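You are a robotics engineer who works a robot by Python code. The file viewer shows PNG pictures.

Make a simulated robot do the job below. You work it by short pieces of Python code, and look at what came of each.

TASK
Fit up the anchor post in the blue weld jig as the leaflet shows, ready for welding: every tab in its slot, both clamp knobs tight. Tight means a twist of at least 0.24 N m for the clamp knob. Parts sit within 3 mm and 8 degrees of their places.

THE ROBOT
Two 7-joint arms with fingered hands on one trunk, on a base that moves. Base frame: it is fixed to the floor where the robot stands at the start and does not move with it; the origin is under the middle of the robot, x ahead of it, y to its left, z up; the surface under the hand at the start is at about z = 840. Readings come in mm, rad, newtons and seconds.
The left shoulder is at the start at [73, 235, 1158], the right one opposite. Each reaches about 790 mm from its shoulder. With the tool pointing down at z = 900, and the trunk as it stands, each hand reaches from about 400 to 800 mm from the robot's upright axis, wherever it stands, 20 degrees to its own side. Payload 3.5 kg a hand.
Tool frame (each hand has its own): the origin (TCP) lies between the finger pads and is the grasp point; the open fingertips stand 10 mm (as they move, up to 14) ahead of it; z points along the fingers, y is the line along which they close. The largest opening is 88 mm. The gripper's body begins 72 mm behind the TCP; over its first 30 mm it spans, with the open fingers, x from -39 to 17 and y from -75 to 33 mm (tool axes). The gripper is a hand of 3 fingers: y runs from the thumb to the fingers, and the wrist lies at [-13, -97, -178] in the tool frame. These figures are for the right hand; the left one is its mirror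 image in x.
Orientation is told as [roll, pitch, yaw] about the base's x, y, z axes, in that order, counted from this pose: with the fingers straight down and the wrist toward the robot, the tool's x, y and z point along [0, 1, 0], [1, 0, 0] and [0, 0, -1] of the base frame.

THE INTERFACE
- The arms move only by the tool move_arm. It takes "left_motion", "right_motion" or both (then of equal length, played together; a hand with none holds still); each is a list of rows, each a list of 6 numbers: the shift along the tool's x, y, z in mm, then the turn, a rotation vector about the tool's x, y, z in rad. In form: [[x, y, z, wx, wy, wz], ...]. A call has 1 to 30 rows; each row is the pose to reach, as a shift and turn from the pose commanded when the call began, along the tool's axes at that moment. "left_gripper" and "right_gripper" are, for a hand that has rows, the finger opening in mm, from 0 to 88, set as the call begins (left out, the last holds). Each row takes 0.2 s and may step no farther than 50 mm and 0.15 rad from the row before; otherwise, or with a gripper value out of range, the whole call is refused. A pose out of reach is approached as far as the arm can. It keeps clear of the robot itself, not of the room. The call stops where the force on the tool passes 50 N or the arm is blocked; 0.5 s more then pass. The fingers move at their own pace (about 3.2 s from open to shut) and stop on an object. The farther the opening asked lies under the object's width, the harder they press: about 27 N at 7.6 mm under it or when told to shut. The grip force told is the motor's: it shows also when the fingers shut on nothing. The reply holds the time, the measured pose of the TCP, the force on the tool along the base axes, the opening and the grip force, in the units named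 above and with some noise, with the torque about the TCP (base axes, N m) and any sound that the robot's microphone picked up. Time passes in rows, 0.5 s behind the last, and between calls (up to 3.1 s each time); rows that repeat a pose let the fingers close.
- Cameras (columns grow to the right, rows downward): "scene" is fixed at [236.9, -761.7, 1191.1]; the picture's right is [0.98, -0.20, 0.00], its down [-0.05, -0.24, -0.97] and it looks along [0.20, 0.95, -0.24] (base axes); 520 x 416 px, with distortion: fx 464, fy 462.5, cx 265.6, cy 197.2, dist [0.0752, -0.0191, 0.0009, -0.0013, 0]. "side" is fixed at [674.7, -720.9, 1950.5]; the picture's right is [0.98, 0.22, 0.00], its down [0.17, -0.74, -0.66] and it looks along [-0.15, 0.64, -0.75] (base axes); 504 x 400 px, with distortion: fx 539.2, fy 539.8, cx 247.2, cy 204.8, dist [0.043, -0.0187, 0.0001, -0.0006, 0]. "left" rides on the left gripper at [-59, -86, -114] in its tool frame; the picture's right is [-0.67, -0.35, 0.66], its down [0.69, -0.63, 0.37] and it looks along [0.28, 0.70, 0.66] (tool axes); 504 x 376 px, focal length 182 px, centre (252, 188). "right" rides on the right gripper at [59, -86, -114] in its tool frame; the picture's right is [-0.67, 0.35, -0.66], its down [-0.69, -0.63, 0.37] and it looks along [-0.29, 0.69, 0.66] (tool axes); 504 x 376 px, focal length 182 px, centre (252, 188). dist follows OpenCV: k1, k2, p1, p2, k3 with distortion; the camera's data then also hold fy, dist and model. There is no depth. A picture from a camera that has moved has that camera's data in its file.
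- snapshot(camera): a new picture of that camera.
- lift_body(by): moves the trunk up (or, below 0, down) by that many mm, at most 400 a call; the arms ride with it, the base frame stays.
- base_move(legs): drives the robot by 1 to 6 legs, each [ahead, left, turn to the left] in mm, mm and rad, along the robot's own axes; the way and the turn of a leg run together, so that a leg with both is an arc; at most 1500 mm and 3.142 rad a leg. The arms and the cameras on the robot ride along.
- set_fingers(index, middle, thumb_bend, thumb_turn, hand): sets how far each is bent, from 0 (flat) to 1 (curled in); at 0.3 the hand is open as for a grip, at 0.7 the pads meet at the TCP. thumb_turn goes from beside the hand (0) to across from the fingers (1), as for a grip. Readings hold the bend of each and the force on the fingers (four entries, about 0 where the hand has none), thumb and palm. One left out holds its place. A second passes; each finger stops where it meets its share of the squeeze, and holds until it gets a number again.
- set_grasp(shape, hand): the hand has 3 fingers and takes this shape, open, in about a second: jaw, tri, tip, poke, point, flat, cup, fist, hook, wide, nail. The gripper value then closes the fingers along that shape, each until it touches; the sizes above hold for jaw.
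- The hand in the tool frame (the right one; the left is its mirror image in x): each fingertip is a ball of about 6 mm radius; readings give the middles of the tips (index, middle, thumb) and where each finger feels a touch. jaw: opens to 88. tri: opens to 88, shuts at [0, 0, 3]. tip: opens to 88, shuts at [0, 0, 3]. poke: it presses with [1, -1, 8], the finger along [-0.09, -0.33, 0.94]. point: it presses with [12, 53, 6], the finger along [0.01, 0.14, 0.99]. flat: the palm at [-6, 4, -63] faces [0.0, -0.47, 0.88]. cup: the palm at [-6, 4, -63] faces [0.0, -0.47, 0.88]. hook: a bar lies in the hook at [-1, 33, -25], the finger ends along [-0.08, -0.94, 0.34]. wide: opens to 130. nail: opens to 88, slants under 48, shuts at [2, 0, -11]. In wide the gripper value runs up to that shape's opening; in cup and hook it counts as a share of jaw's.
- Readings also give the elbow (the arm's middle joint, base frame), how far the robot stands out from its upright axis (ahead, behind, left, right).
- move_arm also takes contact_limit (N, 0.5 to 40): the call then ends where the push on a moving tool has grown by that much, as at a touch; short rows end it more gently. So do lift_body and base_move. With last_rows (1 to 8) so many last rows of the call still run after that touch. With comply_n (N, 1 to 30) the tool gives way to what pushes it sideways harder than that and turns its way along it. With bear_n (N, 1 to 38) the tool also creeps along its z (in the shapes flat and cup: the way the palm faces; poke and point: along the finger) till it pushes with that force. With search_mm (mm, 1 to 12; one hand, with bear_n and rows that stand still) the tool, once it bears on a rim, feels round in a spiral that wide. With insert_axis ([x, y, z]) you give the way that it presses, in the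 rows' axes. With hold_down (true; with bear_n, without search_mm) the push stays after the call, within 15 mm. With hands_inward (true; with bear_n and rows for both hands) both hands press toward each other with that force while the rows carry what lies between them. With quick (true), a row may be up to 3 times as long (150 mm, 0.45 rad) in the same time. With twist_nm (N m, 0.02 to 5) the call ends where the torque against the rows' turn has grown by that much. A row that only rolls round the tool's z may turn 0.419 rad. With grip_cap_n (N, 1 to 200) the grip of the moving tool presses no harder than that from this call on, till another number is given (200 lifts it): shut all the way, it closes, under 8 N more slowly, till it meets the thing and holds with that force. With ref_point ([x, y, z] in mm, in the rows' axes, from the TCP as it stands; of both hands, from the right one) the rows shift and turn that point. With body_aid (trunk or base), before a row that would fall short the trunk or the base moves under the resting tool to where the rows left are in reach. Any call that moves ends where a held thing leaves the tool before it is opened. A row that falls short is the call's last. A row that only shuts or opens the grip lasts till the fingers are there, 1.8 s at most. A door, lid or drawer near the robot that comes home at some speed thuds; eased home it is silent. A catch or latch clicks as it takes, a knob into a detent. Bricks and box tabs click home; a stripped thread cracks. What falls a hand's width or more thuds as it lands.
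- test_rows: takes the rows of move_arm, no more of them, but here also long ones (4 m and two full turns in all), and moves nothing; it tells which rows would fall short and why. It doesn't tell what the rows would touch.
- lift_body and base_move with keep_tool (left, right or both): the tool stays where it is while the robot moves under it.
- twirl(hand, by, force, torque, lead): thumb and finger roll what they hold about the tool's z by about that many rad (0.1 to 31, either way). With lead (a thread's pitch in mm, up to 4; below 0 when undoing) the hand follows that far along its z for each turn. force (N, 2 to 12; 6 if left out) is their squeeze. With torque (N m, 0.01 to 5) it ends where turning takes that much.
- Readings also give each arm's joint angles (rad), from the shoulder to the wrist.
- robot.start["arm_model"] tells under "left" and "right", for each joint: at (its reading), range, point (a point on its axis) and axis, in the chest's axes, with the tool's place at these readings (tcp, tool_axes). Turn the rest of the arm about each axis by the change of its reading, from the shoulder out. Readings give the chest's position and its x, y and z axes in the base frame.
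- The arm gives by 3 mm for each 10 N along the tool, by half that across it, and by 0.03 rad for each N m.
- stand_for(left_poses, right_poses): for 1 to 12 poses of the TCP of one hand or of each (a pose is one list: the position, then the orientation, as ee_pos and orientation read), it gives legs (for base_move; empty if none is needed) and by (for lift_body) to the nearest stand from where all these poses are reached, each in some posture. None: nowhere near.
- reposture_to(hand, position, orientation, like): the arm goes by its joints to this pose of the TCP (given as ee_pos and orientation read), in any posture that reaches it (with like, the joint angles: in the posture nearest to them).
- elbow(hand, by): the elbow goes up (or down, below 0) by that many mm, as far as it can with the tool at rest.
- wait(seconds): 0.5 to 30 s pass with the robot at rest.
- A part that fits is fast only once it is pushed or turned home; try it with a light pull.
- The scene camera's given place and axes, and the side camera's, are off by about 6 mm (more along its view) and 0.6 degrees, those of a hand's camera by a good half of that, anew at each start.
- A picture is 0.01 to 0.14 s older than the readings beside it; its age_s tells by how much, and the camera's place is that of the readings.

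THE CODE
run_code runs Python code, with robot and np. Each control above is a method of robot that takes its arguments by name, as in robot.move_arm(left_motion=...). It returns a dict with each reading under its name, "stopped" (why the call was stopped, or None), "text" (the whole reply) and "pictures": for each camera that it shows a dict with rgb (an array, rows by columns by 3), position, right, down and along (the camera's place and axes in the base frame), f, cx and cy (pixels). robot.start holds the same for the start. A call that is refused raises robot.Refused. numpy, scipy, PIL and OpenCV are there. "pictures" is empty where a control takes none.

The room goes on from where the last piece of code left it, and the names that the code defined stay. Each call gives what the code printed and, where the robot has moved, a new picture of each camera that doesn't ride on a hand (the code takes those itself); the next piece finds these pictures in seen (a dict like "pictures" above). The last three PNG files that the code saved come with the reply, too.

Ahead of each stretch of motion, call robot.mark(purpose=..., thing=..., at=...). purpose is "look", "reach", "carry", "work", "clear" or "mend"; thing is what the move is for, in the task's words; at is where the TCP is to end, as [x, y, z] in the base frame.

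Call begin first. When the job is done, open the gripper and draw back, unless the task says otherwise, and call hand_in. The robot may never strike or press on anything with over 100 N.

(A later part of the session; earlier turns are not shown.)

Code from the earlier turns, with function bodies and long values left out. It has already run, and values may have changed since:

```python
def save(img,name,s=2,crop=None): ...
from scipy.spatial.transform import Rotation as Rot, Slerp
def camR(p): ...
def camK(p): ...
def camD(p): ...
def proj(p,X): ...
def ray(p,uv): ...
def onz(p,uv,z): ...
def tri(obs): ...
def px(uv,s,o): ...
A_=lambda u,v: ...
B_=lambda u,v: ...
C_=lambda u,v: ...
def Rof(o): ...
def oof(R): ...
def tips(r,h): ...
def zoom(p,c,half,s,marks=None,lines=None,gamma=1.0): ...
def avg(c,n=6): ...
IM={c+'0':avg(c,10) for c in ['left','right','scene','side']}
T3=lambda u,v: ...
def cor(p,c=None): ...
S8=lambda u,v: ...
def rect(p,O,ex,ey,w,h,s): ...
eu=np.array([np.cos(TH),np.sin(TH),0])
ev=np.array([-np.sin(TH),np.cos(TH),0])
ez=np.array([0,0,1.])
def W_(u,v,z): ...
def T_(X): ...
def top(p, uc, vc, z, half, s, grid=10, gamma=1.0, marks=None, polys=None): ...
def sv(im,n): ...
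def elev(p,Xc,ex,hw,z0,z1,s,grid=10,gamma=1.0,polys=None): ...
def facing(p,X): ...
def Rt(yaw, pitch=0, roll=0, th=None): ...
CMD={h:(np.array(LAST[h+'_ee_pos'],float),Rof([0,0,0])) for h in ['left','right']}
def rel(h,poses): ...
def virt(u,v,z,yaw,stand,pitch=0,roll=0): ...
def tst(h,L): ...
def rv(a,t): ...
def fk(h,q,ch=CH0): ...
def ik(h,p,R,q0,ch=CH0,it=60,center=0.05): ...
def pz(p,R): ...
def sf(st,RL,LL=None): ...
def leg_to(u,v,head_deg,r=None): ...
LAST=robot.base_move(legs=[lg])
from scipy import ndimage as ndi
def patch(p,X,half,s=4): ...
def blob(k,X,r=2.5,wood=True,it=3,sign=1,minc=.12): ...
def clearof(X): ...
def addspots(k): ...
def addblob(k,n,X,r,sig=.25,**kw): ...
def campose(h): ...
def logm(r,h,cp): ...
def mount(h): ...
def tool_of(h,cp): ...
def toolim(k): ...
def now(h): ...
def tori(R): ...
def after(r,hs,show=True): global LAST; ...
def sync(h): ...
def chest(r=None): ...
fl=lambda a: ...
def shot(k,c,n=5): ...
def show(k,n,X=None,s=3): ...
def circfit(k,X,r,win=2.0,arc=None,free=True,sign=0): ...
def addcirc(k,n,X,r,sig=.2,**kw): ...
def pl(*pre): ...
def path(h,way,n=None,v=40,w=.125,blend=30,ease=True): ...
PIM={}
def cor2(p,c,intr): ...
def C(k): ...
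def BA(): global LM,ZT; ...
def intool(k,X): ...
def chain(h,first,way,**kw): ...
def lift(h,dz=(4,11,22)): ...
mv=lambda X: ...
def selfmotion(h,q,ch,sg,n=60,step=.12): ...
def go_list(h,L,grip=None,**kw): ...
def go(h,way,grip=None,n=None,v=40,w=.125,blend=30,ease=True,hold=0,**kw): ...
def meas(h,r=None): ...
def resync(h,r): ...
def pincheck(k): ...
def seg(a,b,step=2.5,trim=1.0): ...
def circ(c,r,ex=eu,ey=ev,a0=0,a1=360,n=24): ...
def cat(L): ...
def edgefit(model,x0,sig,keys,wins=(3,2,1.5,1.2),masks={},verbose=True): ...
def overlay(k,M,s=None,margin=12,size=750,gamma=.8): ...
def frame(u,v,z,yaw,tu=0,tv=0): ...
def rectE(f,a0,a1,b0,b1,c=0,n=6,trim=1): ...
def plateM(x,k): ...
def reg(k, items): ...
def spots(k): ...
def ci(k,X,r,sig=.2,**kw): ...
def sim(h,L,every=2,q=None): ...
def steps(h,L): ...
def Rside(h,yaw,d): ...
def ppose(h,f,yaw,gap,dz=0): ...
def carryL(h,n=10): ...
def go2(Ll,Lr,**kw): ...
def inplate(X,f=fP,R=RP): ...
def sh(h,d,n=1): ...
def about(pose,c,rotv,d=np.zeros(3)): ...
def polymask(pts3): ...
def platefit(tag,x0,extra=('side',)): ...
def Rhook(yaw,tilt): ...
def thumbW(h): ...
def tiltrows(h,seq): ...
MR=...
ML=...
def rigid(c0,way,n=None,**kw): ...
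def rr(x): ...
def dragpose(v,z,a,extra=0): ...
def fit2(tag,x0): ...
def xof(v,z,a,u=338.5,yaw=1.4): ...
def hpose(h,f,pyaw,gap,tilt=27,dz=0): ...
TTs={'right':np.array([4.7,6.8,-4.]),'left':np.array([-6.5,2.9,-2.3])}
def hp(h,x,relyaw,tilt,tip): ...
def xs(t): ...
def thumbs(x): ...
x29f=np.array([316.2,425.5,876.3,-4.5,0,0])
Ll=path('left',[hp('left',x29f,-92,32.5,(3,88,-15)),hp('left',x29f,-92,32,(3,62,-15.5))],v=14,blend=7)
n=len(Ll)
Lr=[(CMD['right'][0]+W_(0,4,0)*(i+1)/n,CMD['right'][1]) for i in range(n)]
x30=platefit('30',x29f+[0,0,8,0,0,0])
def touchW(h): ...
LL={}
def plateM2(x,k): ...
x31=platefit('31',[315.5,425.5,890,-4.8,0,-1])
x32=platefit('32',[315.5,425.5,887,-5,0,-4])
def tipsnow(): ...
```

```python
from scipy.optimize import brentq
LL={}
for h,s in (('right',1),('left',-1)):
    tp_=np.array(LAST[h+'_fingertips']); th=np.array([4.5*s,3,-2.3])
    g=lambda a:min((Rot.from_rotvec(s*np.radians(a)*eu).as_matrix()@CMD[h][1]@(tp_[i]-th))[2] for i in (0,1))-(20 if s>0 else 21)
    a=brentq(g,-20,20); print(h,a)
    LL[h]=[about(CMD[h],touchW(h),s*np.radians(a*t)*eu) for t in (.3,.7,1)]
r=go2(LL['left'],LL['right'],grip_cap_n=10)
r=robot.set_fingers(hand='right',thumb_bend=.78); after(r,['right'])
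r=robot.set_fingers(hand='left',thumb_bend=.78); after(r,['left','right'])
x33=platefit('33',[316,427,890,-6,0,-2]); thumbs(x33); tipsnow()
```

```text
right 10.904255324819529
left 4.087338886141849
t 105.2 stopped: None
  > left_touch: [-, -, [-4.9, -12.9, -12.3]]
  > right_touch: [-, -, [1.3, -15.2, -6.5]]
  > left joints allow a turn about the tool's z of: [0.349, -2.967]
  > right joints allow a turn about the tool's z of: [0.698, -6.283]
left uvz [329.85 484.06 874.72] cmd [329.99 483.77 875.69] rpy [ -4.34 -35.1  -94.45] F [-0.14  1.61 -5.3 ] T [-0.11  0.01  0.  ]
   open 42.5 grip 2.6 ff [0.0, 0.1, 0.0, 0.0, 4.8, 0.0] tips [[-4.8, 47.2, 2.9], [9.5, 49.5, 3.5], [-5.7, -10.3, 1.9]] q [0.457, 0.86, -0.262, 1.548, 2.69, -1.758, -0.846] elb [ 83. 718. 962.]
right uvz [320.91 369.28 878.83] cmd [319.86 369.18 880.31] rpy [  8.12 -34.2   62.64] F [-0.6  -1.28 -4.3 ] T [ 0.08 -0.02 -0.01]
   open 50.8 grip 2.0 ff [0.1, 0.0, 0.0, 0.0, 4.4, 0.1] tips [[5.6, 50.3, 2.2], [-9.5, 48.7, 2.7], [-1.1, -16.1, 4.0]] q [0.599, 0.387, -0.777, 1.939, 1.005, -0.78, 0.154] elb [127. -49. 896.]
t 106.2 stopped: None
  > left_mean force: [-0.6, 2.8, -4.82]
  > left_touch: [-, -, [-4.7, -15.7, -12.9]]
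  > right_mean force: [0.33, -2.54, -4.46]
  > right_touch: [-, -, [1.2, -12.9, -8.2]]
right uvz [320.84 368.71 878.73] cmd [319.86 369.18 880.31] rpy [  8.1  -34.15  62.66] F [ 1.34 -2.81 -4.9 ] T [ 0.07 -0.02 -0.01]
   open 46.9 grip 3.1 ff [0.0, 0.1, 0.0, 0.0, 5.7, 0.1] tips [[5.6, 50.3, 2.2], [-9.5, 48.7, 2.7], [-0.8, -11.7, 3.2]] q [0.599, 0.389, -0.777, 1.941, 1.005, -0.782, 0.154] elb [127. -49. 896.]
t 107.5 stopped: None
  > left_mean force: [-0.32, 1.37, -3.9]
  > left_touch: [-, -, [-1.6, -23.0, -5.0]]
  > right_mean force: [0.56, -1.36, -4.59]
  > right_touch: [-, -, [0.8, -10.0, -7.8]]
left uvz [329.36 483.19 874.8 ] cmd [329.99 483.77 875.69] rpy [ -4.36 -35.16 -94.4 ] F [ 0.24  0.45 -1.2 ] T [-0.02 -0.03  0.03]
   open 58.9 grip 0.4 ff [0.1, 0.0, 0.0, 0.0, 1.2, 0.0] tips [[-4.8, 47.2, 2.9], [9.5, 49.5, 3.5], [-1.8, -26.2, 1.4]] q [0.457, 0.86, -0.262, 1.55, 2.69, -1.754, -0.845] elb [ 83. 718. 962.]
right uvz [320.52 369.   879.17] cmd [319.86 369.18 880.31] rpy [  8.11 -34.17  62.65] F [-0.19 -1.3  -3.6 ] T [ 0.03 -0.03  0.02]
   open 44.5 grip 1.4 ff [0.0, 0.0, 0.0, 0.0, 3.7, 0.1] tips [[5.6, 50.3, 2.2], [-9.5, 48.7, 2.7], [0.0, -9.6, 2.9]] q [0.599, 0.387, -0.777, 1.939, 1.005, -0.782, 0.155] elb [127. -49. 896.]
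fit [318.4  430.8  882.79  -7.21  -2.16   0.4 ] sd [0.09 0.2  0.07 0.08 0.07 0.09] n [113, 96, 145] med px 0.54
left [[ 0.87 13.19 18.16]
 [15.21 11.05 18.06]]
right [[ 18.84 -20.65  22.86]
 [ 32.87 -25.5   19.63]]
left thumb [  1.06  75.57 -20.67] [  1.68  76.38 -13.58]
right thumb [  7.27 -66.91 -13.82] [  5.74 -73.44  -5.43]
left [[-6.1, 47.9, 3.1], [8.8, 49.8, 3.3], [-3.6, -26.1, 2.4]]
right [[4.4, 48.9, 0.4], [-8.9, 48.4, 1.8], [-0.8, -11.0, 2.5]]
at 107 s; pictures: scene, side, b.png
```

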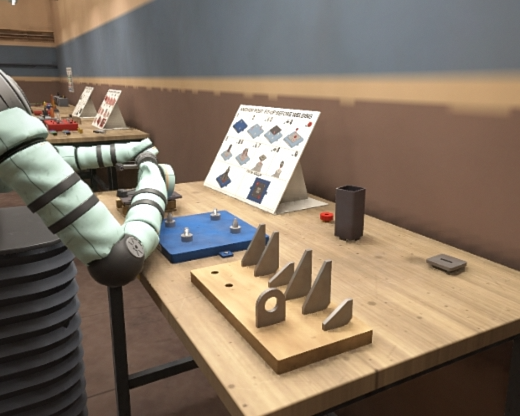

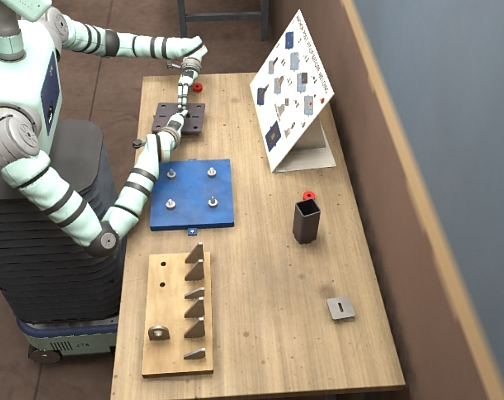

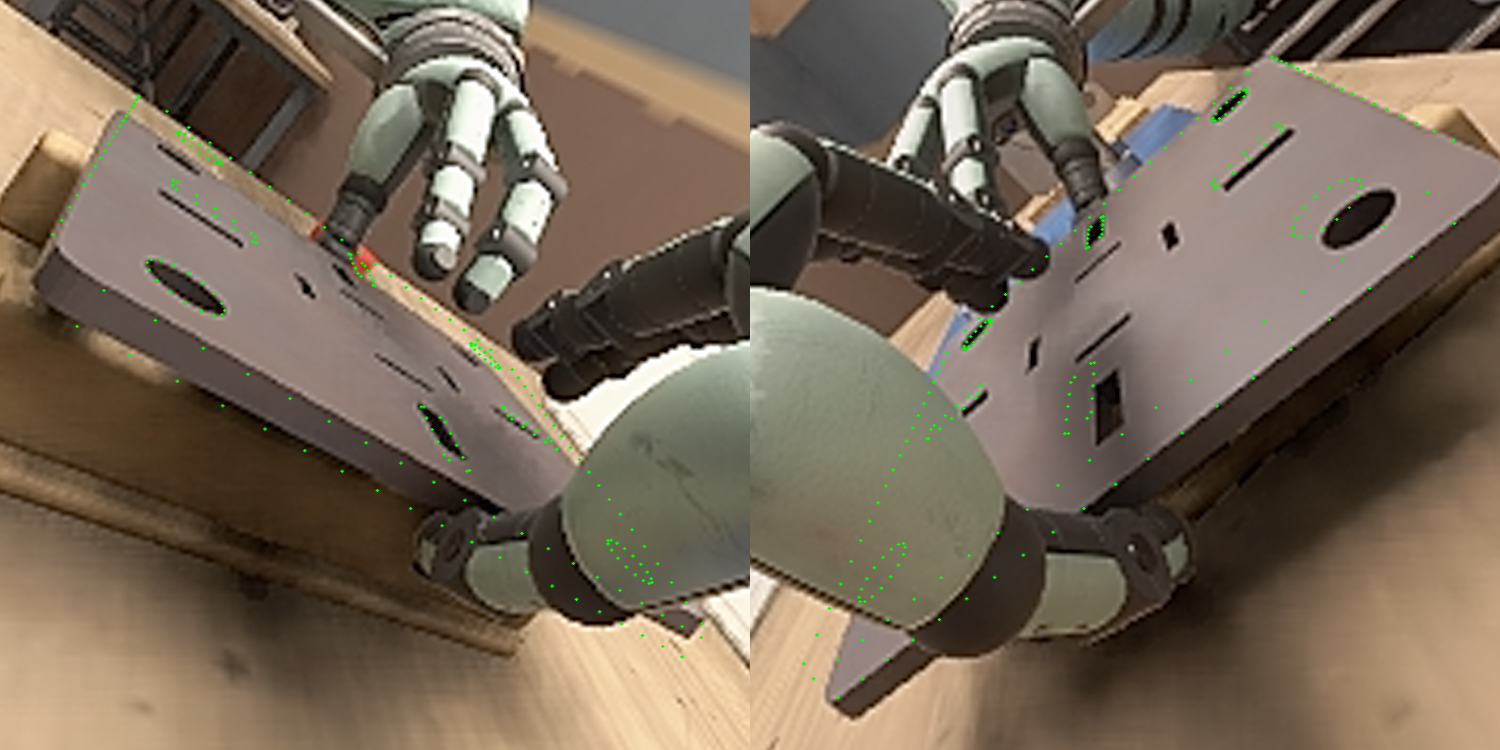

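```python
for i in range(3):
    r=robot.wait(seconds=1); after(r,[],False)
    print(r['t'],*[(h,r[h+'_bend'],r[h+'_fingertips'][2],r[h+'_finger forces']) for h in ('left','right')],sep='\n   ')
```

```text
108.5
   ('left', [0.31, 0.3, 0.53, 0.99], [-1.2, -29.8, 1.0], [0.1, 0.0, 0.0, 0.0, 1.9, 0.0])
   ('right', [0.3, 0.31, 0.77, 1.0], [1.1, -2.3, 1.5], [0.0, 0.1, 0.0, 0.0, 4.0, 0.1])
109.5
   ('left', [0.31, 0.3, 0.5, 0.98], [-2.4, -27.5, 0.0], [0.0, 0.0, 0.0, 0.0, 5.6, 0.1])
   ('right', [0.3, 0.31, 0.77, 1.0], [0.2, -2.5, 1.7], [0.0, 0.0, 0.0, 0.0, 5.0, 0.1])
110.5
   ('left', [0.31, 0.3, 0.5, 0.98], [-2.4, -27.5, 0.0], [0.0, 0.0, 0.0, 0.0, 5.7, 0.1])
   ('right', [0.3, 0.31, 0.77, 1.0], [0.2, -2.5, 1.7], [0.0, 0.0, 0.0, 0.1, 5.1, 0.0])
at 110 s; pictures: scene, side
```

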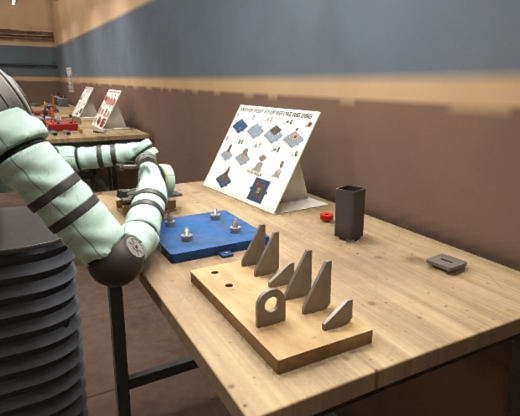

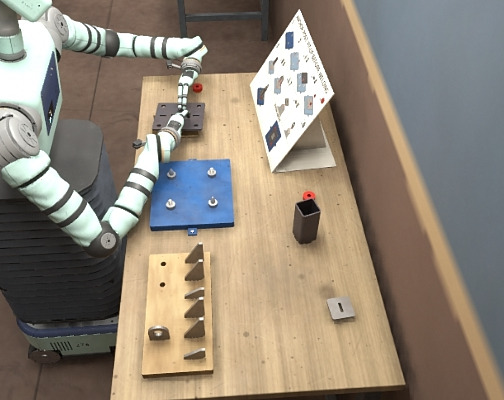

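```python
best=None
for c in ('left','right','side'): shot(c+'34',c)
for v0,z0,t0 in ((436,880,-4),(440,881,-6),(432,879,-3)):
    x=edgefit(plateM2,[318,v0,z0,-7,t0,0],[3,5,4,2,3,2],['right34','left34','side34'],wins=(8,6,4,3,2,1.5),masks={'right34':MR,'left34':ML})
x34=x
sv(np.hstack([overlay(k,plateM2(x34,k),size=600) for k in ['right34','left34','side34']]),'b.png'); thumbs(x34)
```

```text
fit [317.74 433.61 881.95  -4.48  -7.52   0.01] sd [0.07 0.13 0.05 0.07 0.05 0.05] n [145, 125, 183] med px 0.38
fit [317.76 433.66 881.95  -4.47  -7.51   0.  ] sd [0.08 0.13 0.04 0.07 0.05 0.05] n [144, 125, 183] med px 0.38
fit [317.73 433.6  881.95  -4.48  -7.52   0.01] sd [0.07 0.13 0.05 0.07 0.05 0.05] n [145, 125, 183] med px 0.38
left thumb [  5.45  76.63 -13.48] [ 6.49 77.13 -6.71]
right thumb [  7.48 -64.43 -14.45] [  5.5  -72.36  -6.83]
at 110 s; pictures: b.png
```

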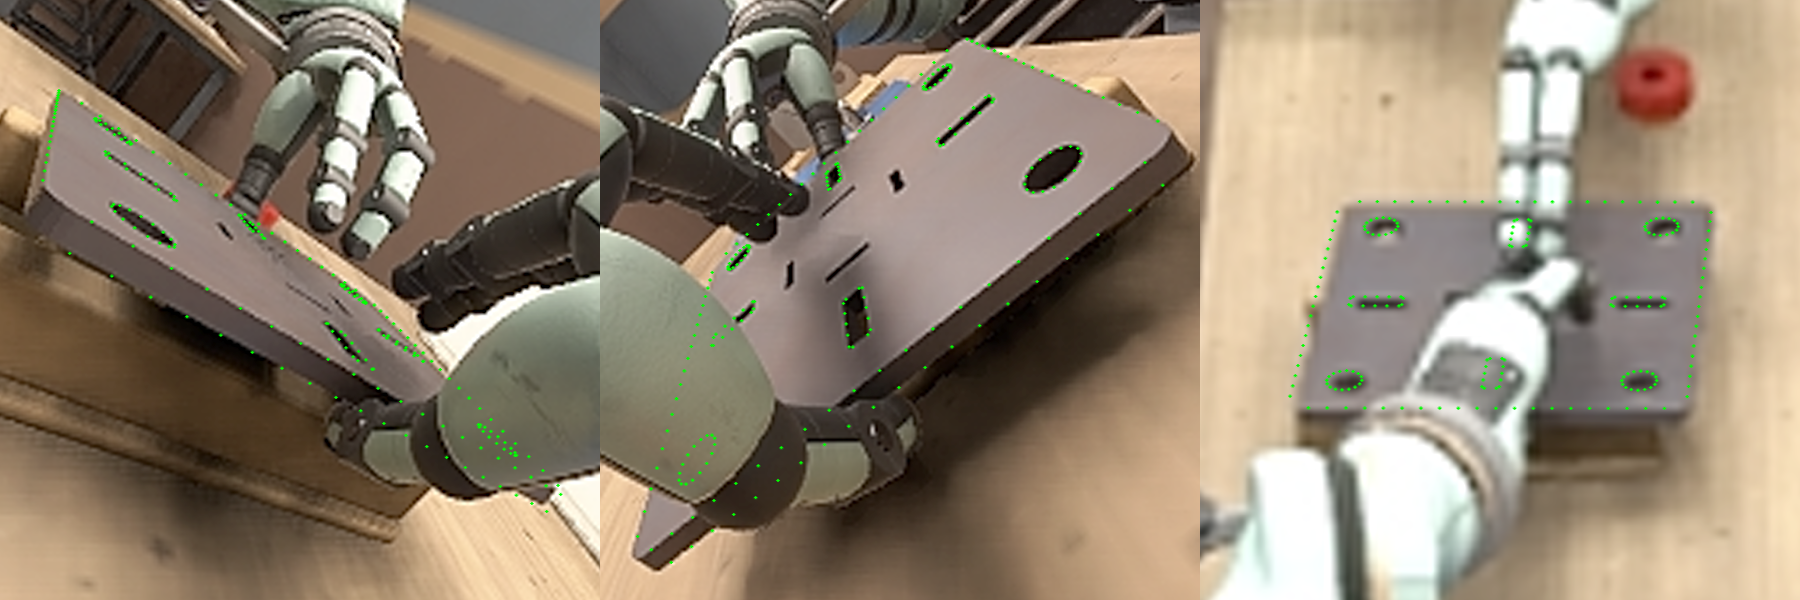

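```python
robot.mark(purpose='mend',thing='base plate',at=fl(W_(322,372,862)))
xf=np.array([317.7,432.6,876.2,-4.5,0,0]); fF,RF=frame(*xf)
TTs={'right':np.array([2,0,0.]),'left':np.array([-6.5,3,-2.3])}
Rr=Rot.from_rotvec(-np.radians(3.5)*eu).as_matrix()@CMD['right'][1]; RL=CMD['left'][1]
pr=fF(8,-62,-15.5)-Rr@TTs['right']; pL=fF(4,61,-14.8)-RL@TTs['left']
print(T_(pr),T_(pL),inplate(pr+np.array(LAST['right_fingertips'])@Rr.T,fF,RF),inplate(pL+np.array(LAST['left_fingertips'])@RL.T,fF,RF))
r=go2(path('left',[(pL,RL)],n=5),path('right',[(pr,Rr)],n=5),grip_cap_n=200)
print(r['left_bend'],r['right_bend']); thumbs(xf)
```

```text
[322.64 369.38 860.51] [332.82 493.49 857.39] [[ 20.95 -19.79   8.97]
 [ 34.72 -25.65   6.32]
 [  9.05 -63.68 -18.41]] [[  5.52  21.73   6.16]
 [ 19.74  18.95   6.07]
 [  7.77  84.53 -34.41]]
t 111.9 stopped: None
  > left_touch: [-, -, [-5.9, -20.9, 6.3]]
  > right_touch: [-, -, [3.0, -0.1, -11.3]]
  > left joints allow a turn about the tool's z of: [0.349, -2.967]
  > right joints allow a turn about the tool's z of: [0.698, -6.283]
left uvz [331.95 493.47 858.09] cmd [332.82 493.49 857.39] rpy [ -4.55 -34.94 -94.37] F [-0.12 -0.07 -0.9 ] T [ 0.01  0.02 -0.01]
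   open 53.4 grip 0.1 ff [0.0, 0.0, 0.0, 0.0, 0.5, 0.1] tips [[-4.8, 47.2, 2.9], [9.5, 49.5, 3.5], [-3.1, -19.9, -1.7]] q [0.459, 0.845, -0.271, 1.471, 2.702, -1.798, -0.89] elb [ 86. 719. 959.]
right uvz [324.63 367.71 860.61] cmd [322.64 369.38 860.51] rpy [  6.25 -31.26  63.67] F [ 0.02 -1.99 -1.5 ] T [-0.   -0.01 -0.01]
   open 33.0 grip 1.0 ff [0.0, 0.0, 0.0, 0.1, 2.1, 0.0] tips [[5.6, 50.3, 2.2], [-9.5, 48.7, 2.7], [2.0, 1.7, -0.2]] q [0.609, 0.379, -0.801, 1.897, 0.984, -0.801, 0.15] elb [131. -45. 897.]
[0.31, 0.3, 0.5, 0.99] [0.3, 0.31, 0.81, 1.0]
left thumb [  6.59  79.11 -28.6 ] [  3.19  75.49 -35.54]
right thumb [  9.85 -62.02 -14.21] [  7.33 -68.9   -5.62]
at 112 s; pictures: scene, side
```

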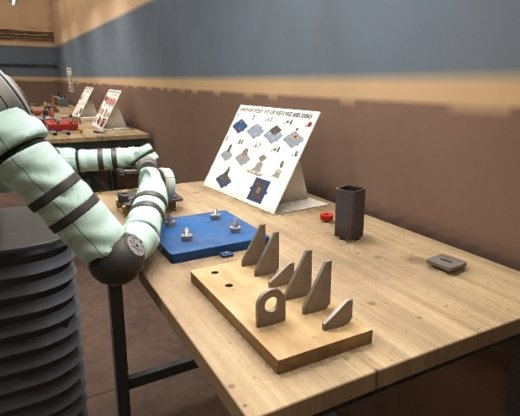

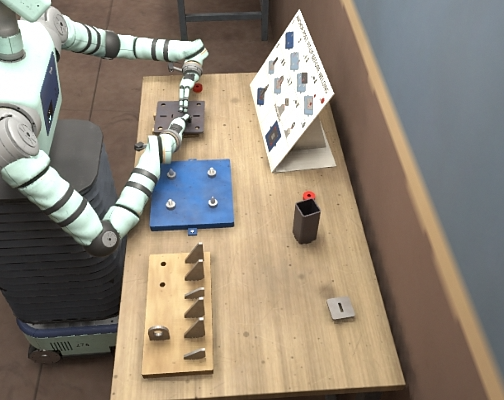

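```python
r=robot.set_fingers(hand='left',thumb_bend=.78); after(r,['left','right']); print(r['left_bend'],r['right_bend'])
x35=platefit('35',xf); thumbs(x35); tipsnow()
```

```text
t 113.2 stopped: None
  > left_mean force: [-0.05, 1.32, 0.11]
  > left_touch: [[-3.9, 46.0, 5.6], [10.3, 47.7, 6.8], [-4.4, -4.6, -23.2]]
  > right_mean force: [0.14, -1.79, -2.06]
  > right_touch: [-, -, [2.9, -0.5, -11.3]]
left uvz [331.58 494.02 856.11] cmd [332.82 493.49 857.39] rpy [ -4.43 -35.24 -94.42] F [ 0.07  3.32 -0.5 ] T [-0.26 -0.    0.02]
   open 27.8 grip 4.4 ff [1.1, 0.8, 0.0, 0.1, 6.6, 0.0] tips [[-4.8, 49.4, 3.4], [10.5, 51.0, 2.9], [-5.0, 6.3, -3.8]] q [0.457, 0.843, -0.271, 1.47, 2.704, -1.799, -0.894] elb [ 85. 717. 956.]
right uvz [324.94 368.03 860.54] cmd [322.64 369.38 860.51] rpy [  6.21 -31.26  63.7 ] F [-0.4  -1.65 -2.3 ] T [ 0.07 -0.01  0.03]
   open 33.0 grip 1.6 ff [0.0, 0.3, 0.1, 0.0, 3.3, 0.1] tips [[5.6, 50.3, 2.2], [-9.5, 48.7, 2.7], [1.3, 2.3, 0.7]] q [0.609, 0.379, -0.801, 1.901, 0.984, -0.803, 0.15] elb [131. -45. 897.]
[0.3, 0.29, 0.78, 1.0] [0.3, 0.31, 0.81, 1.0]
fit [318.86 433.7  878.95  -2.84   0.31   0.12] sd [0.07 0.22 0.05 0.08 0.05 0.05] n [132, 113, 171] med px 0.41
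left [[ 3.86 19.49  2.98]
 [19.11 17.39  3.39]]
right [[ 20.64 -22.47   6.65]
 [ 34.27 -28.67   4.06]]
left thumb [  5.31  58.73 -16.2 ] [ 7.91 78.75 -6.82]
right thumb [  8.24 -62.49 -17.21] [  4.5  -70.29  -8.29]
left [[-6.2, 49.0, 3.5], [8.6, 51.5, 2.8], [-6.0, 6.0, -4.6]]
right [[4.6, 49.3, 0.5], [-9.8, 48.1, 1.7], [1.7, 1.2, 0.4]]
at 113 s; pictures: scene, side, b.png
```

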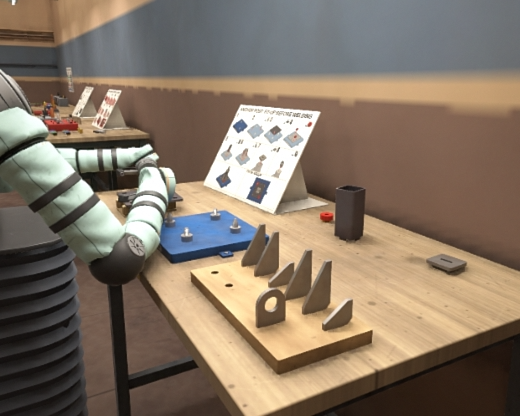

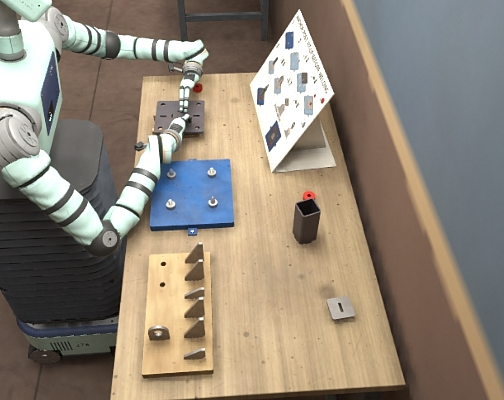

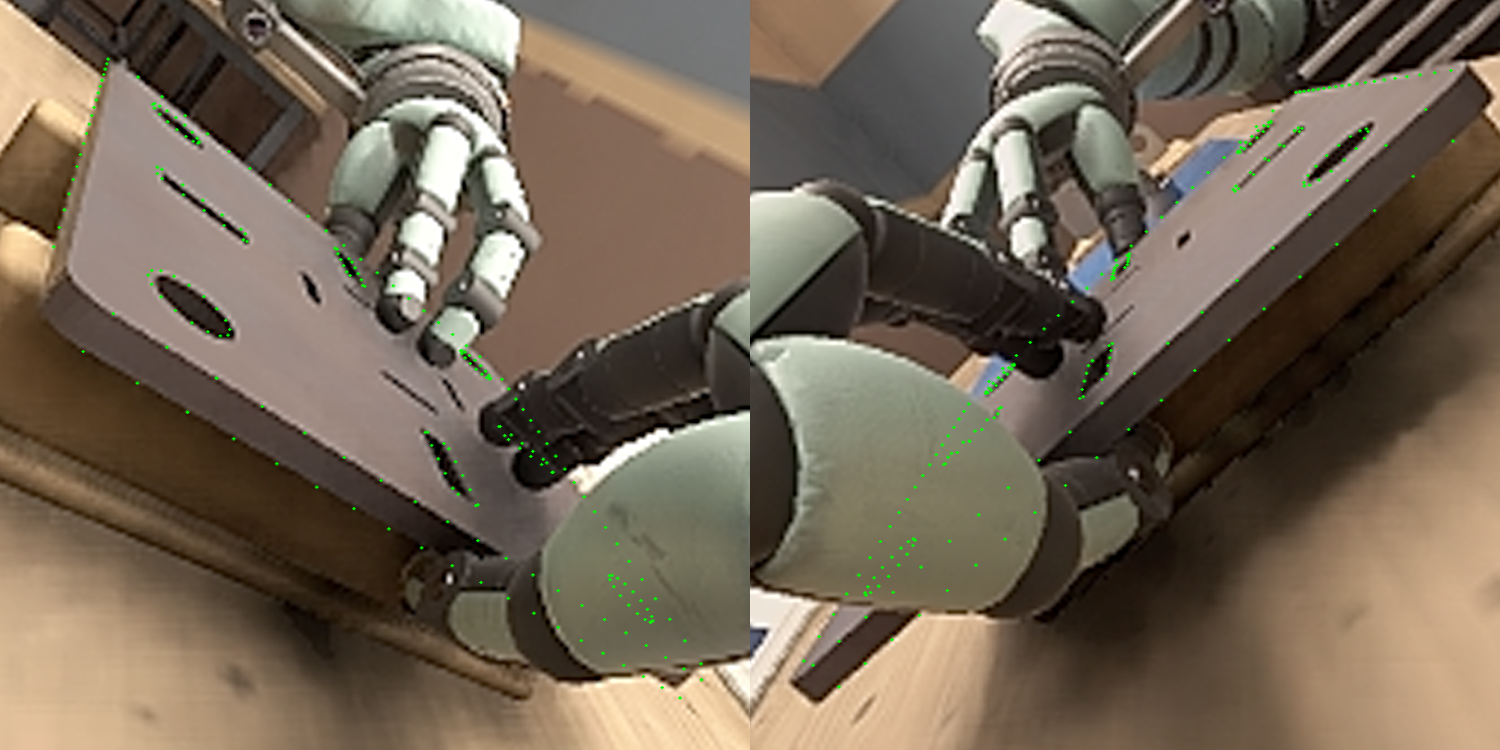

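```python
robot.mark(purpose='carry',thing='base plate',at=fl(W_(360,72,866)))
r=go2(lift('left',(1.5,4,8,12)),lift('right',(2,5,9,13)))
def st(r): print(r['t'],*[(h,r[h+'_fingertips'],r[h+'_finger forces'],T_(r[h+'_force']).round(1).tolist()) for h in ('left','right')],sep='\n   ')
r=robot.wait(seconds=1.5); after(r,[],False); st(r)
x36=platefit('36',x35+[0,0,10,0,0,0]); thumbs(x36); tipsnow()
```

```text
t 114.5 stopped: None
  > left_touch: [-, -, [-8.3, -9.0, -19.3]]
  > right_touch: [-, -, [3.1, -1.5, -8.7]]
  > left joints allow a turn about the tool's z of: [0.349, -2.967]
  > right joints allow a turn about the tool's z of: [0.698, -6.283]
left uvz [332.17 493.71 867.32] cmd [332.82 493.49 869.39] rpy [ -4.39 -35.24 -94.46] F [ 0.63  1.38 -3.2 ] T [-0.1   0.   -0.04]
   open 37.4 grip 1.8 ff [0.0, 0.0, 0.0, 0.0, 4.3, 0.0] tips [[-4.9, 48.1, 2.9], [10.5, 51.0, 2.9], [-7.7, -3.7, 2.3]] q [0.457, 0.862, -0.262, 1.503, 2.714, -1.789, -0.871] elb [ 83. 720. 960.]
right uvz [324.55 368.75 872.47] cmd [322.64 369.38 873.51] rpy [  6.08 -31.31  63.81] F [ 0.32 -1.35 -4.4 ] T [ 0.04 -0.05  0.  ]
   open 36.1 grip 1.9 ff [0.1, 0.0, 0.0, 0.1, 4.5, 0.0] tips [[5.6, 50.3, 2.2], [-9.5, 48.7, 2.7], [0.6, -1.0, 1.1]] q [0.623, 0.38, -0.789, 1.927, 0.986, -0.84, 0.19] elb [131. -44. 897.]
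116.5
   ('left', [[-4.9, 48.1, 2.9], [10.5, 51.0, 2.9], [-16.9, -0.4, 0.0]], [0.0, 0.0, 0.0, 0.0, 7.1, 0.1], [-0.3, 4.9, -4.0])
   ('right', [[5.6, 50.3, 2.2], [-9.5, 48.7, 2.7], [1.6, -2.9, 1.8]], [0.0, 0.0, 0.0, 0.1, 6.5, 0.0], [-0.7, -5.4, -5.3])
fit [315.46 425.77 890.62   0.46  -2.76  -3.88] sd [0.16 0.28 0.13 0.17 0.09 0.12] n [44, 66, 165] med px 0.45
left [[ 7.86 29.53  3.14]
 [22.9  25.16  2.63]]
right [[ 23.3  -15.94   4.58]
 [ 36.33 -22.73   0.72]]
left thumb [ -1.77  73.39 -18.94] [  3.87  86.08 -10.26]
right thumb [  4.59 -56.97 -23.92] [  2.72 -64.26 -16.06]
left [[-6.0, 48.2, 2.9], [8.6, 51.5, 2.8], [-18.1, -1.1, -0.1]]
right [[4.6, 49.3, 0.5], [-9.8, 48.1, 1.7], [0.0, -3.5, 0.8]]
at 117 s; pictures: scene, side, b.png
```

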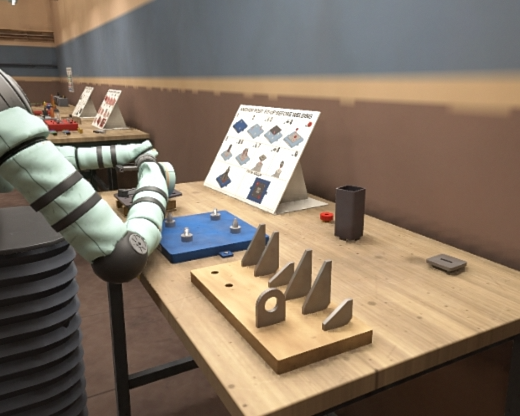

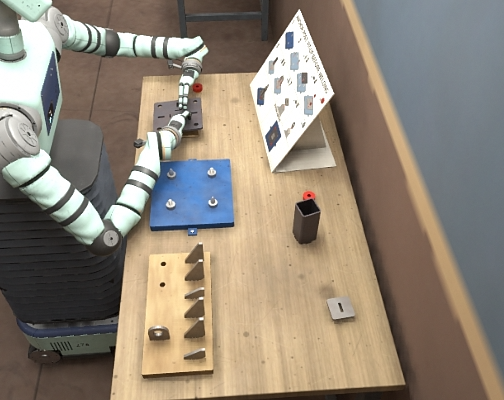

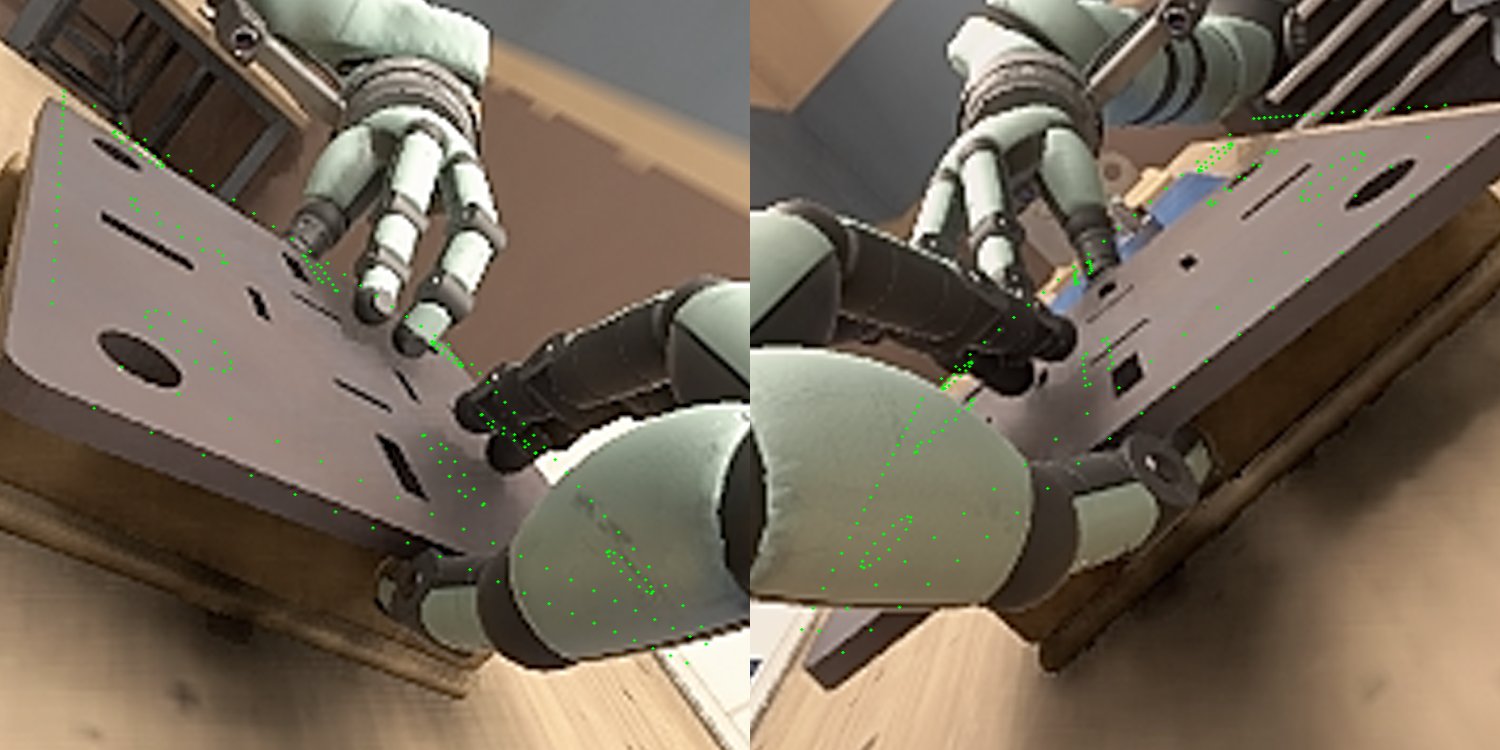

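```python
for i in range(2):
    r=robot.wait(seconds=1); after(r,[],False); st(r); print(r['left_bend'],r['right_bend'],r['left_touch'],r['right_touch'])
def platefit(tag,x0,extra=('side',),starts=((0,0,0,0,0,0),)):
    ks=[c+tag for c in ('right','left')+tuple(extra)]
    for k in ks: shot(k,k[:-len(tag)]); PIM.pop(k,None)
    ms={'right'+tag:MR,'left'+tag:ML}
    # coarse: dark holes and slots
    def pts(x):
        f,_=frame(*x); return np.array([f(a,b) for a in(-56,56) for b in(-56,56)]+[f(s*d,0) for s in(-1,1) for d in(45,51,57)]+[f(0,s*d) for s in(-1,1) for d in(45,51,57)])
    G={}
    for k in ks:
        g=IM[k]['rgb'].astype(float).mean(2); G[k]=[np.where(ms[k],0,a) if k in ms else a for a in ((ndi.gaussian_filter(g,s)-ndi.gaussian_filter(g,3*s+3))/(ndi.gaussian_filter(g,3*s+3)+20) for s in (2,1))]
    cs={k:C(k) for k in ks}
    def cost(x,l):
        X=pts(x); return sum(ndi.map_coordinates(G[k][l],proj(cs[k],X).T[::-1],order=1).sum() for k in ks)
    from scipy.optimize import differential_evolution
    w=np.array([12,10,8,8,5,8]); x=differential_evolution(lambda x:cost(x,0)+cost(x,1),list(zip(np.array(x0)-w,np.array(x0)+w)),seed=0,maxiter=40,popsize=15,tol=1e-3,polish=False).x
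    print('coarse',x)
    x=edgefit(plateM2,x,[3,3,5,2,3,3],ks,wins=(3,3,2,1.5),masks=ms)
    sv(np.hstack([overlay(k,plateM2(x,k)) for k in ks[:2]]),'b.png')
    f,R_=frame(*x)
    for h in CMD:
        p,R=meas(h); print(h,inplate(p+np.array(LAST[h+'_fingertips'])@R.T,f,R_)[:2])
    return x
x37=platefit('37',[312,432,887,2,0,-4]); thumbs(x37)
```

```text
117.5
   ('left', [[-4.9, 48.1, 2.9], [10.5, 51.0, 2.9], [-16.9, -0.4, 0.0]], [0.0, 0.0, 0.0, 0.1, 7.1, 0.0], [-0.3, 5.0, -5.3])
   ('right', [[5.6, 50.3, 2.2], [-9.5, 48.7, 2.7], [1.6, -2.9, 1.8]], [0.0, 0.0, 0.1, 0.0, 6.6, 0.1], [0.6, -4.6, -4.2])
[0.31, 0.3, 0.79, 0.91] [0.3, 0.31, 0.77, 1.0] [None, None, [-15.6, -5.3, -14.7]] [None, None, [2.5, -4.6, -8.9]]
118.5
   ('left', [[-4.9, 48.1, 2.9], [10.5, 51.0, 2.9], [-16.9, -0.4, 0.0]], [0.0, 0.1, 0.0, 0.0, 7.1, 0.1], [0.7, 5.2, -4.5])
   ('right', [[5.6, 50.3, 2.2], [-9.5, 48.7, 2.7], [1.6, -2.9, 1.8]], [0.0, 0.0, 0.1, 0.0, 6.4, 0.1], [-0.8, -5.5, -5.2])
[0.31, 0.3, 0.79, 0.91] [0.3, 0.31, 0.77, 1.0] [None, None, [-14.8, -5.6, -14.6]] [None, None, [2.2, -4.6, -9.7]]
coarse [312.69 433.03 884.19   0.75  -0.73  -4.91]
fit [312.64 432.96 884.46   1.01  -0.9   -4.89] sd [0.06 0.21 0.08 0.06 0.08 0.07] n [130, 113, 174] med px 0.41
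left [[11.4  22.2   7.83]
 [26.39 17.7   7.2 ]]
right [[ 26.45 -23.32  10.48]
 [ 39.36 -30.35   6.6 ]]
left thumb [  1.7   65.41 -15.48] [ 6.82 77.43 -6.89]
right thumb [  6.91 -65.1  -16.35] [  4.85 -72.15  -7.32]
at 119 s; pictures: scene, side, b.png
```

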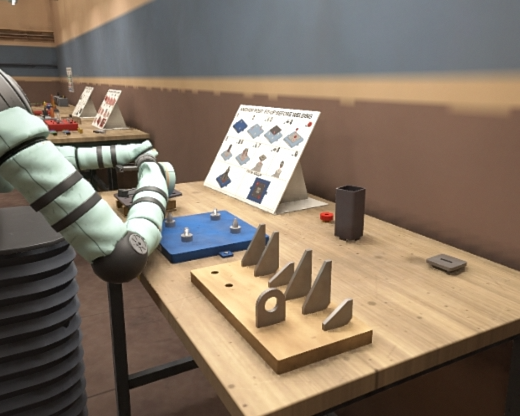

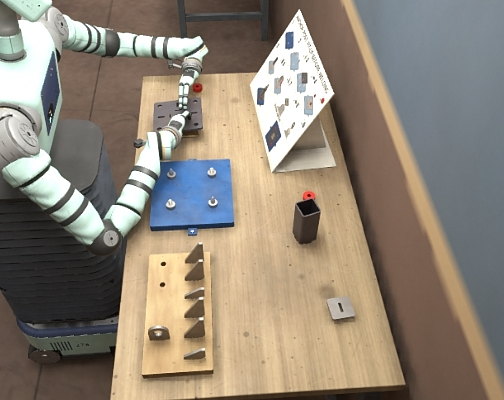

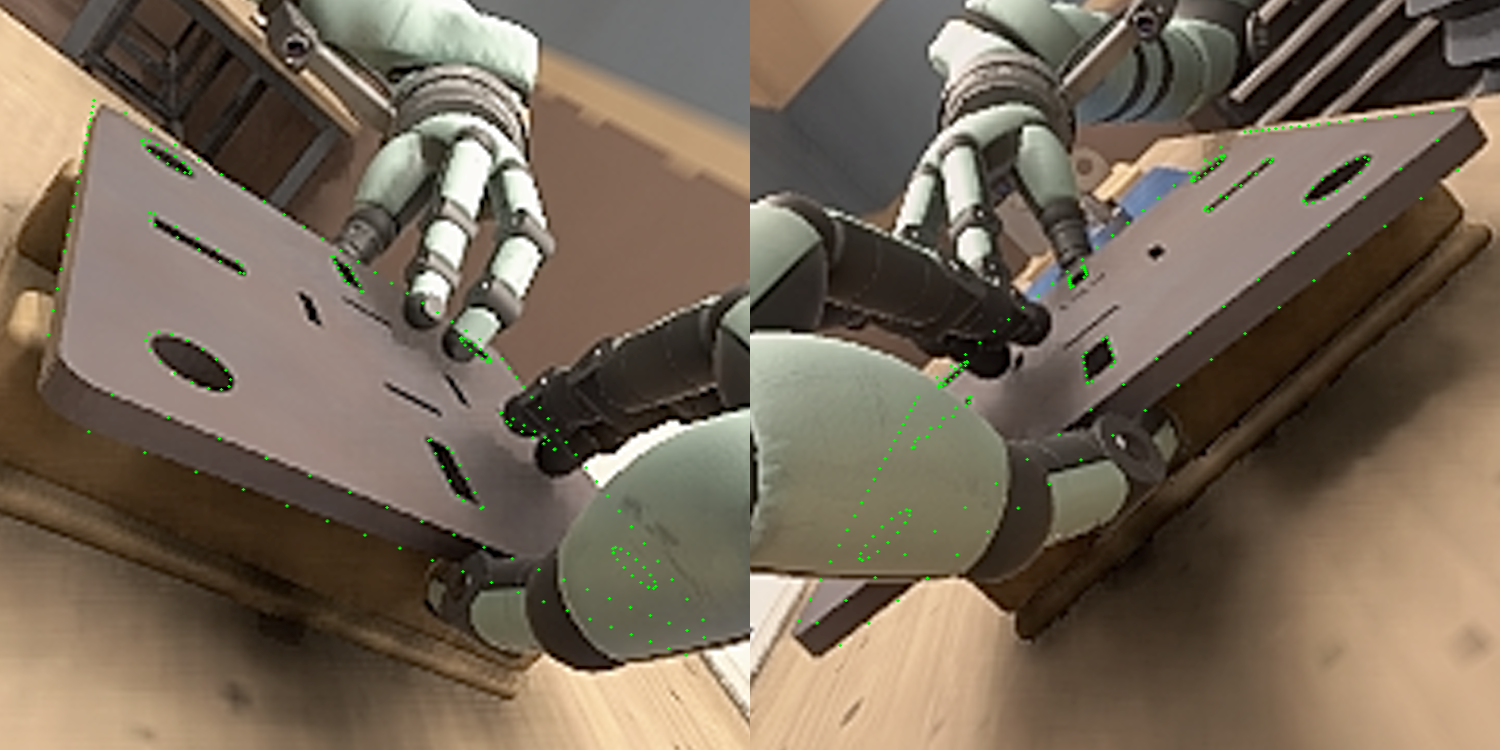

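```python
c0=W_(318,433,878)
LL=rigid(c0,[(c0+8*ez,Rot.from_rotvec(np.radians(5.5)*ev).as_matrix())],n=6)
r=go2(LL['left'],LL['right'])
r=robot.wait(seconds=1.5); after(r,[],False); st(r)
x38=platefit('38',x37+[0,0,8,0,0,3]); thumbs(x38); tipsnow()
```

```text
t 119.9 stopped: None
  > left_touch: [-, -, [-15.1, -5.9, -14.7]]
  > right_touch: [-, [-10.6, 50.5, 9.2], [1.3, -4.5, -8.6]]
  > left joints allow a turn about the tool's z of: [0.175, -3.142]
  > right joints allow a turn about the tool's z of: [0.873, -4.363]
left uvz [330.23 495.15 873.99] cmd [331.93 493.49 876.  ] rpy [-10.92 -35.49 -90.68] F [-0.34  6.06 -6.1 ] T [-0.09 -0.03 -0.08]
   open 35.7 grip 4.1 ff [0.0, 0.0, 0.0, 0.0, 7.9, 0.1] tips [[-4.9, 48.1, 2.9], [10.5, 51.0, 2.9], [-16.9, -0.4, 0.0]] q [0.492, 0.883, -0.302, 1.473, 2.77, -1.808, -0.791] elb [ 91. 724. 971.]
right uvz [322.15 368.86 879.62] cmd [322.19 369.38 881.09] rpy [ 11.47 -28.7   60.96] F [-0.09 -5.41 -4.1 ] T [ 0.1  -0.07  0.01]
   open 38.1 grip 4.9 ff [0.1, 1.3, 0.0, 0.1, 7.6, 0.0] tips [[5.6, 50.3, 2.2], [-9.0, 50.1, 3.5], [0.5, -2.9, 2.6]] q [0.656, 0.386, -0.778, 1.925, 1.061, -0.902, 0.278] elb [146. -45. 909.]
121.4
   ('left', [[-4.9, 48.1, 2.9], [10.5, 51.0, 2.9], [-16.9, -0.4, 0.0]], [0.0, 0.0, 0.1, 0.0, 7.6, 0.0], [-0.1, 5.5, -5.0])
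   ('right', [[5.6, 50.3, 2.2], [-9.0, 50.1, 3.5], [0.5, -2.9, 2.6]], [0.0, 1.2, 0.0, 0.1, 7.5, 0.0], [-0.5, -6.2, -3.7])
coarse [312.69 433.36 892.1    0.11  -0.26  -4.56]
fit [312.72 434.89 891.92   0.84  -0.02  -4.14] sd [0.07 0.2  0.08 0.09 0.06 0.09] n [137, 113, 177] med px 0.48
left [[13.09 19.91  7.34]
 [28.01 15.47  5.56]]
right [[ 26.44 -25.01   8.91]
 [ 39.22 -30.42   4.2 ]]
left thumb [  1.26  62.69 -15.79] [ 5.96 74.68 -7.73]
right thumb [  5.89 -67.3  -16.49] [  3.8  -74.74  -6.6 ]
left [[-6.6, 48.2, 3.5], [9.2, 51.2, 2.5], [-18.5, -0.8, 0.6]]
right [[4.3, 48.9, 0.3], [-9.2, 48.5, 1.9], [-0.8, -4.4, 0.9]]
at 121 s; pictures: scene, side, b.png
```

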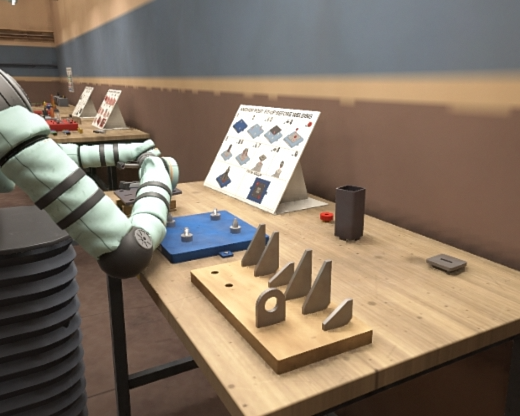

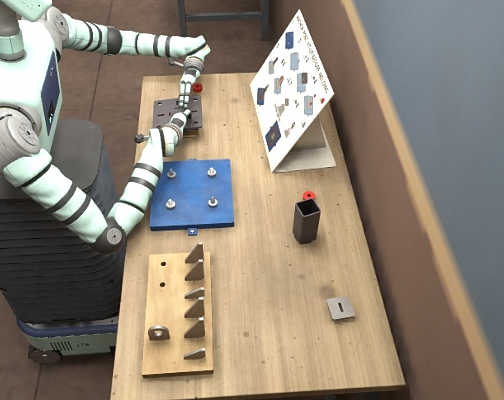

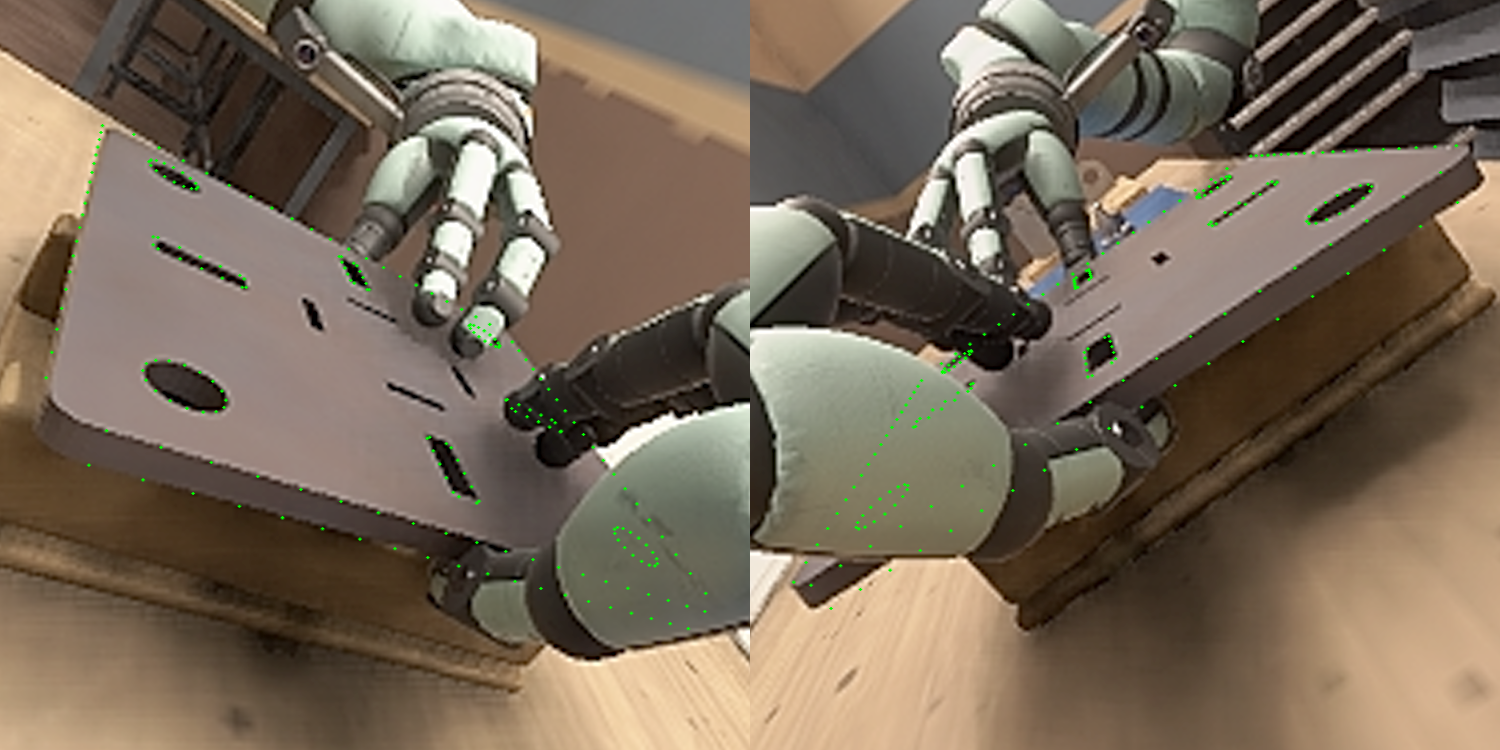

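```python
import inspect
x39=platefit('39',x38); print(x39); thumbs(x39)
shot('scene39','scene')
sv(np.hstack([zoom(IM['side39'],(252,200),(252,200),2)[0],zoom(IM['scene39'],(260,208),(252,200),2)[0]]),'a.png')
c0=W_(318,434,886)
Q=lambda a:Rot.from_rotvec(ev*np.radians(a)).as_matrix()
way=[(W_(335,400,905),Q(0.5)),(W_(361,300,916),Q(2.5)),(W_(361,134.4,916),Q(4))]
L=rigid(c0,way,v=12,w=.03,blend=30)
print(len(L['left']))
for h in L: print(h); sim(h,L[h],every=4)
for i in range(0,len(L['right']),4):
    p,R=L['right'][i]; print(T_(p+R@np.array([-13,-97,-178])))
p,R=L['right'][-1]; print(T_(p+R@np.array([-13,-97,-178])))
```

```text
coarse [312.81 433.5  892.04   0.06  -0.31  -4.45]
fit [312.68 434.84 891.95   0.83  -0.04  -4.16] sd [0.07 0.19 0.08 0.09 0.06 0.09] n [136, 110, 178] med px 0.46
left [[13.12 19.96  7.31]
 [28.04 15.52  5.53]]
right [[ 26.48 -24.96   8.86]
 [ 39.26 -30.36   4.14]]
[312.68 434.84 891.95   0.83  -0.04  -4.16]
left thumb [  1.28  62.74 -15.8 ] [ 5.97 74.73 -7.74]
right thumb [  5.93 -67.25 -16.55] [  3.85 -74.69  -6.66]
29
left
0 [ 0.51  0.88 -0.31  1.47  2.76 -1.8  -0.78] 0.000 [ 99. 721. 969.]
4 [ 0.59  0.83 -0.35  1.48  2.7  -1.74 -0.72] 0.000 [120. 706. 968.]
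8 [ 0.66  0.75 -0.39  1.48  2.61 -1.66 -0.67] 0.000 [141. 684. 963.]
12 [ 0.72  0.67 -0.44  1.47  2.53 -1.59 -0.64] 0.000 [161. 659. 959.]
16 [ 0.77  0.58 -0.49  1.46  2.43 -1.51 -0.61] 0.000 [175. 633. 954.]
20 [ 0.81  0.5  -0.53  1.44  2.34 -1.44 -0.59] 0.000 [186. 605. 950.]
24 [ 0.86  0.4  -0.57  1.4   2.26 -1.37 -0.58] 0.000 [197. 574. 949.]
28 [ 0.9   0.33 -0.6   1.34  2.2  -1.32 -0.58] 0.000 [205. 550. 951.]
right
0 [ 0.67  0.39 -0.77  1.92  1.08 -0.91  0.28] 0.000 [149. -44. 908.]
4 [ 0.7   0.5  -0.73  1.95  1.22 -0.9   0.25] 0.000 [157. -74. 925.]
8 [ 0.69  0.63 -0.68  1.96  1.4  -0.88  0.15] 0.000 [ 153. -110.  943.]
12 [ 0.67  0.75 -0.62  1.96  1.59 -0.87  0.02] 0.000 [ 144. -141.  960.]
16 [ 0.61  0.85 -0.55  1.95  1.78 -0.88 -0.13] 0.000 [ 125. -168.  972.]
20 [ 0.54  0.93 -0.46  1.93  1.97 -0.93 -0.27] 0.000 [ 104. -190.  981.]
24 [ 0.46  0.99 -0.37  1.88  2.14 -1.01 -0.39] 0.000 [  84. -207.  990.]
28 [ 0.41  1.03 -0.3   1.83  2.27 -1.08 -0.47] 0.000 [  71. -216.  997.]
[284.82 196.42 987.17]
[ 301.58  161.33 1003.93]
[ 315.24  117.43 1010.57]
[ 327.34   72.79 1015.51]
[ 331.18   27.02 1017.03]
[ 331.92  -19.21 1017.24]
[ 332.66  -65.43 1017.45]
[ 333.22 -100.1  1017.61]
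[ 333.22 -100.1  1017.61]
at 121 s; pictures: b.png
```

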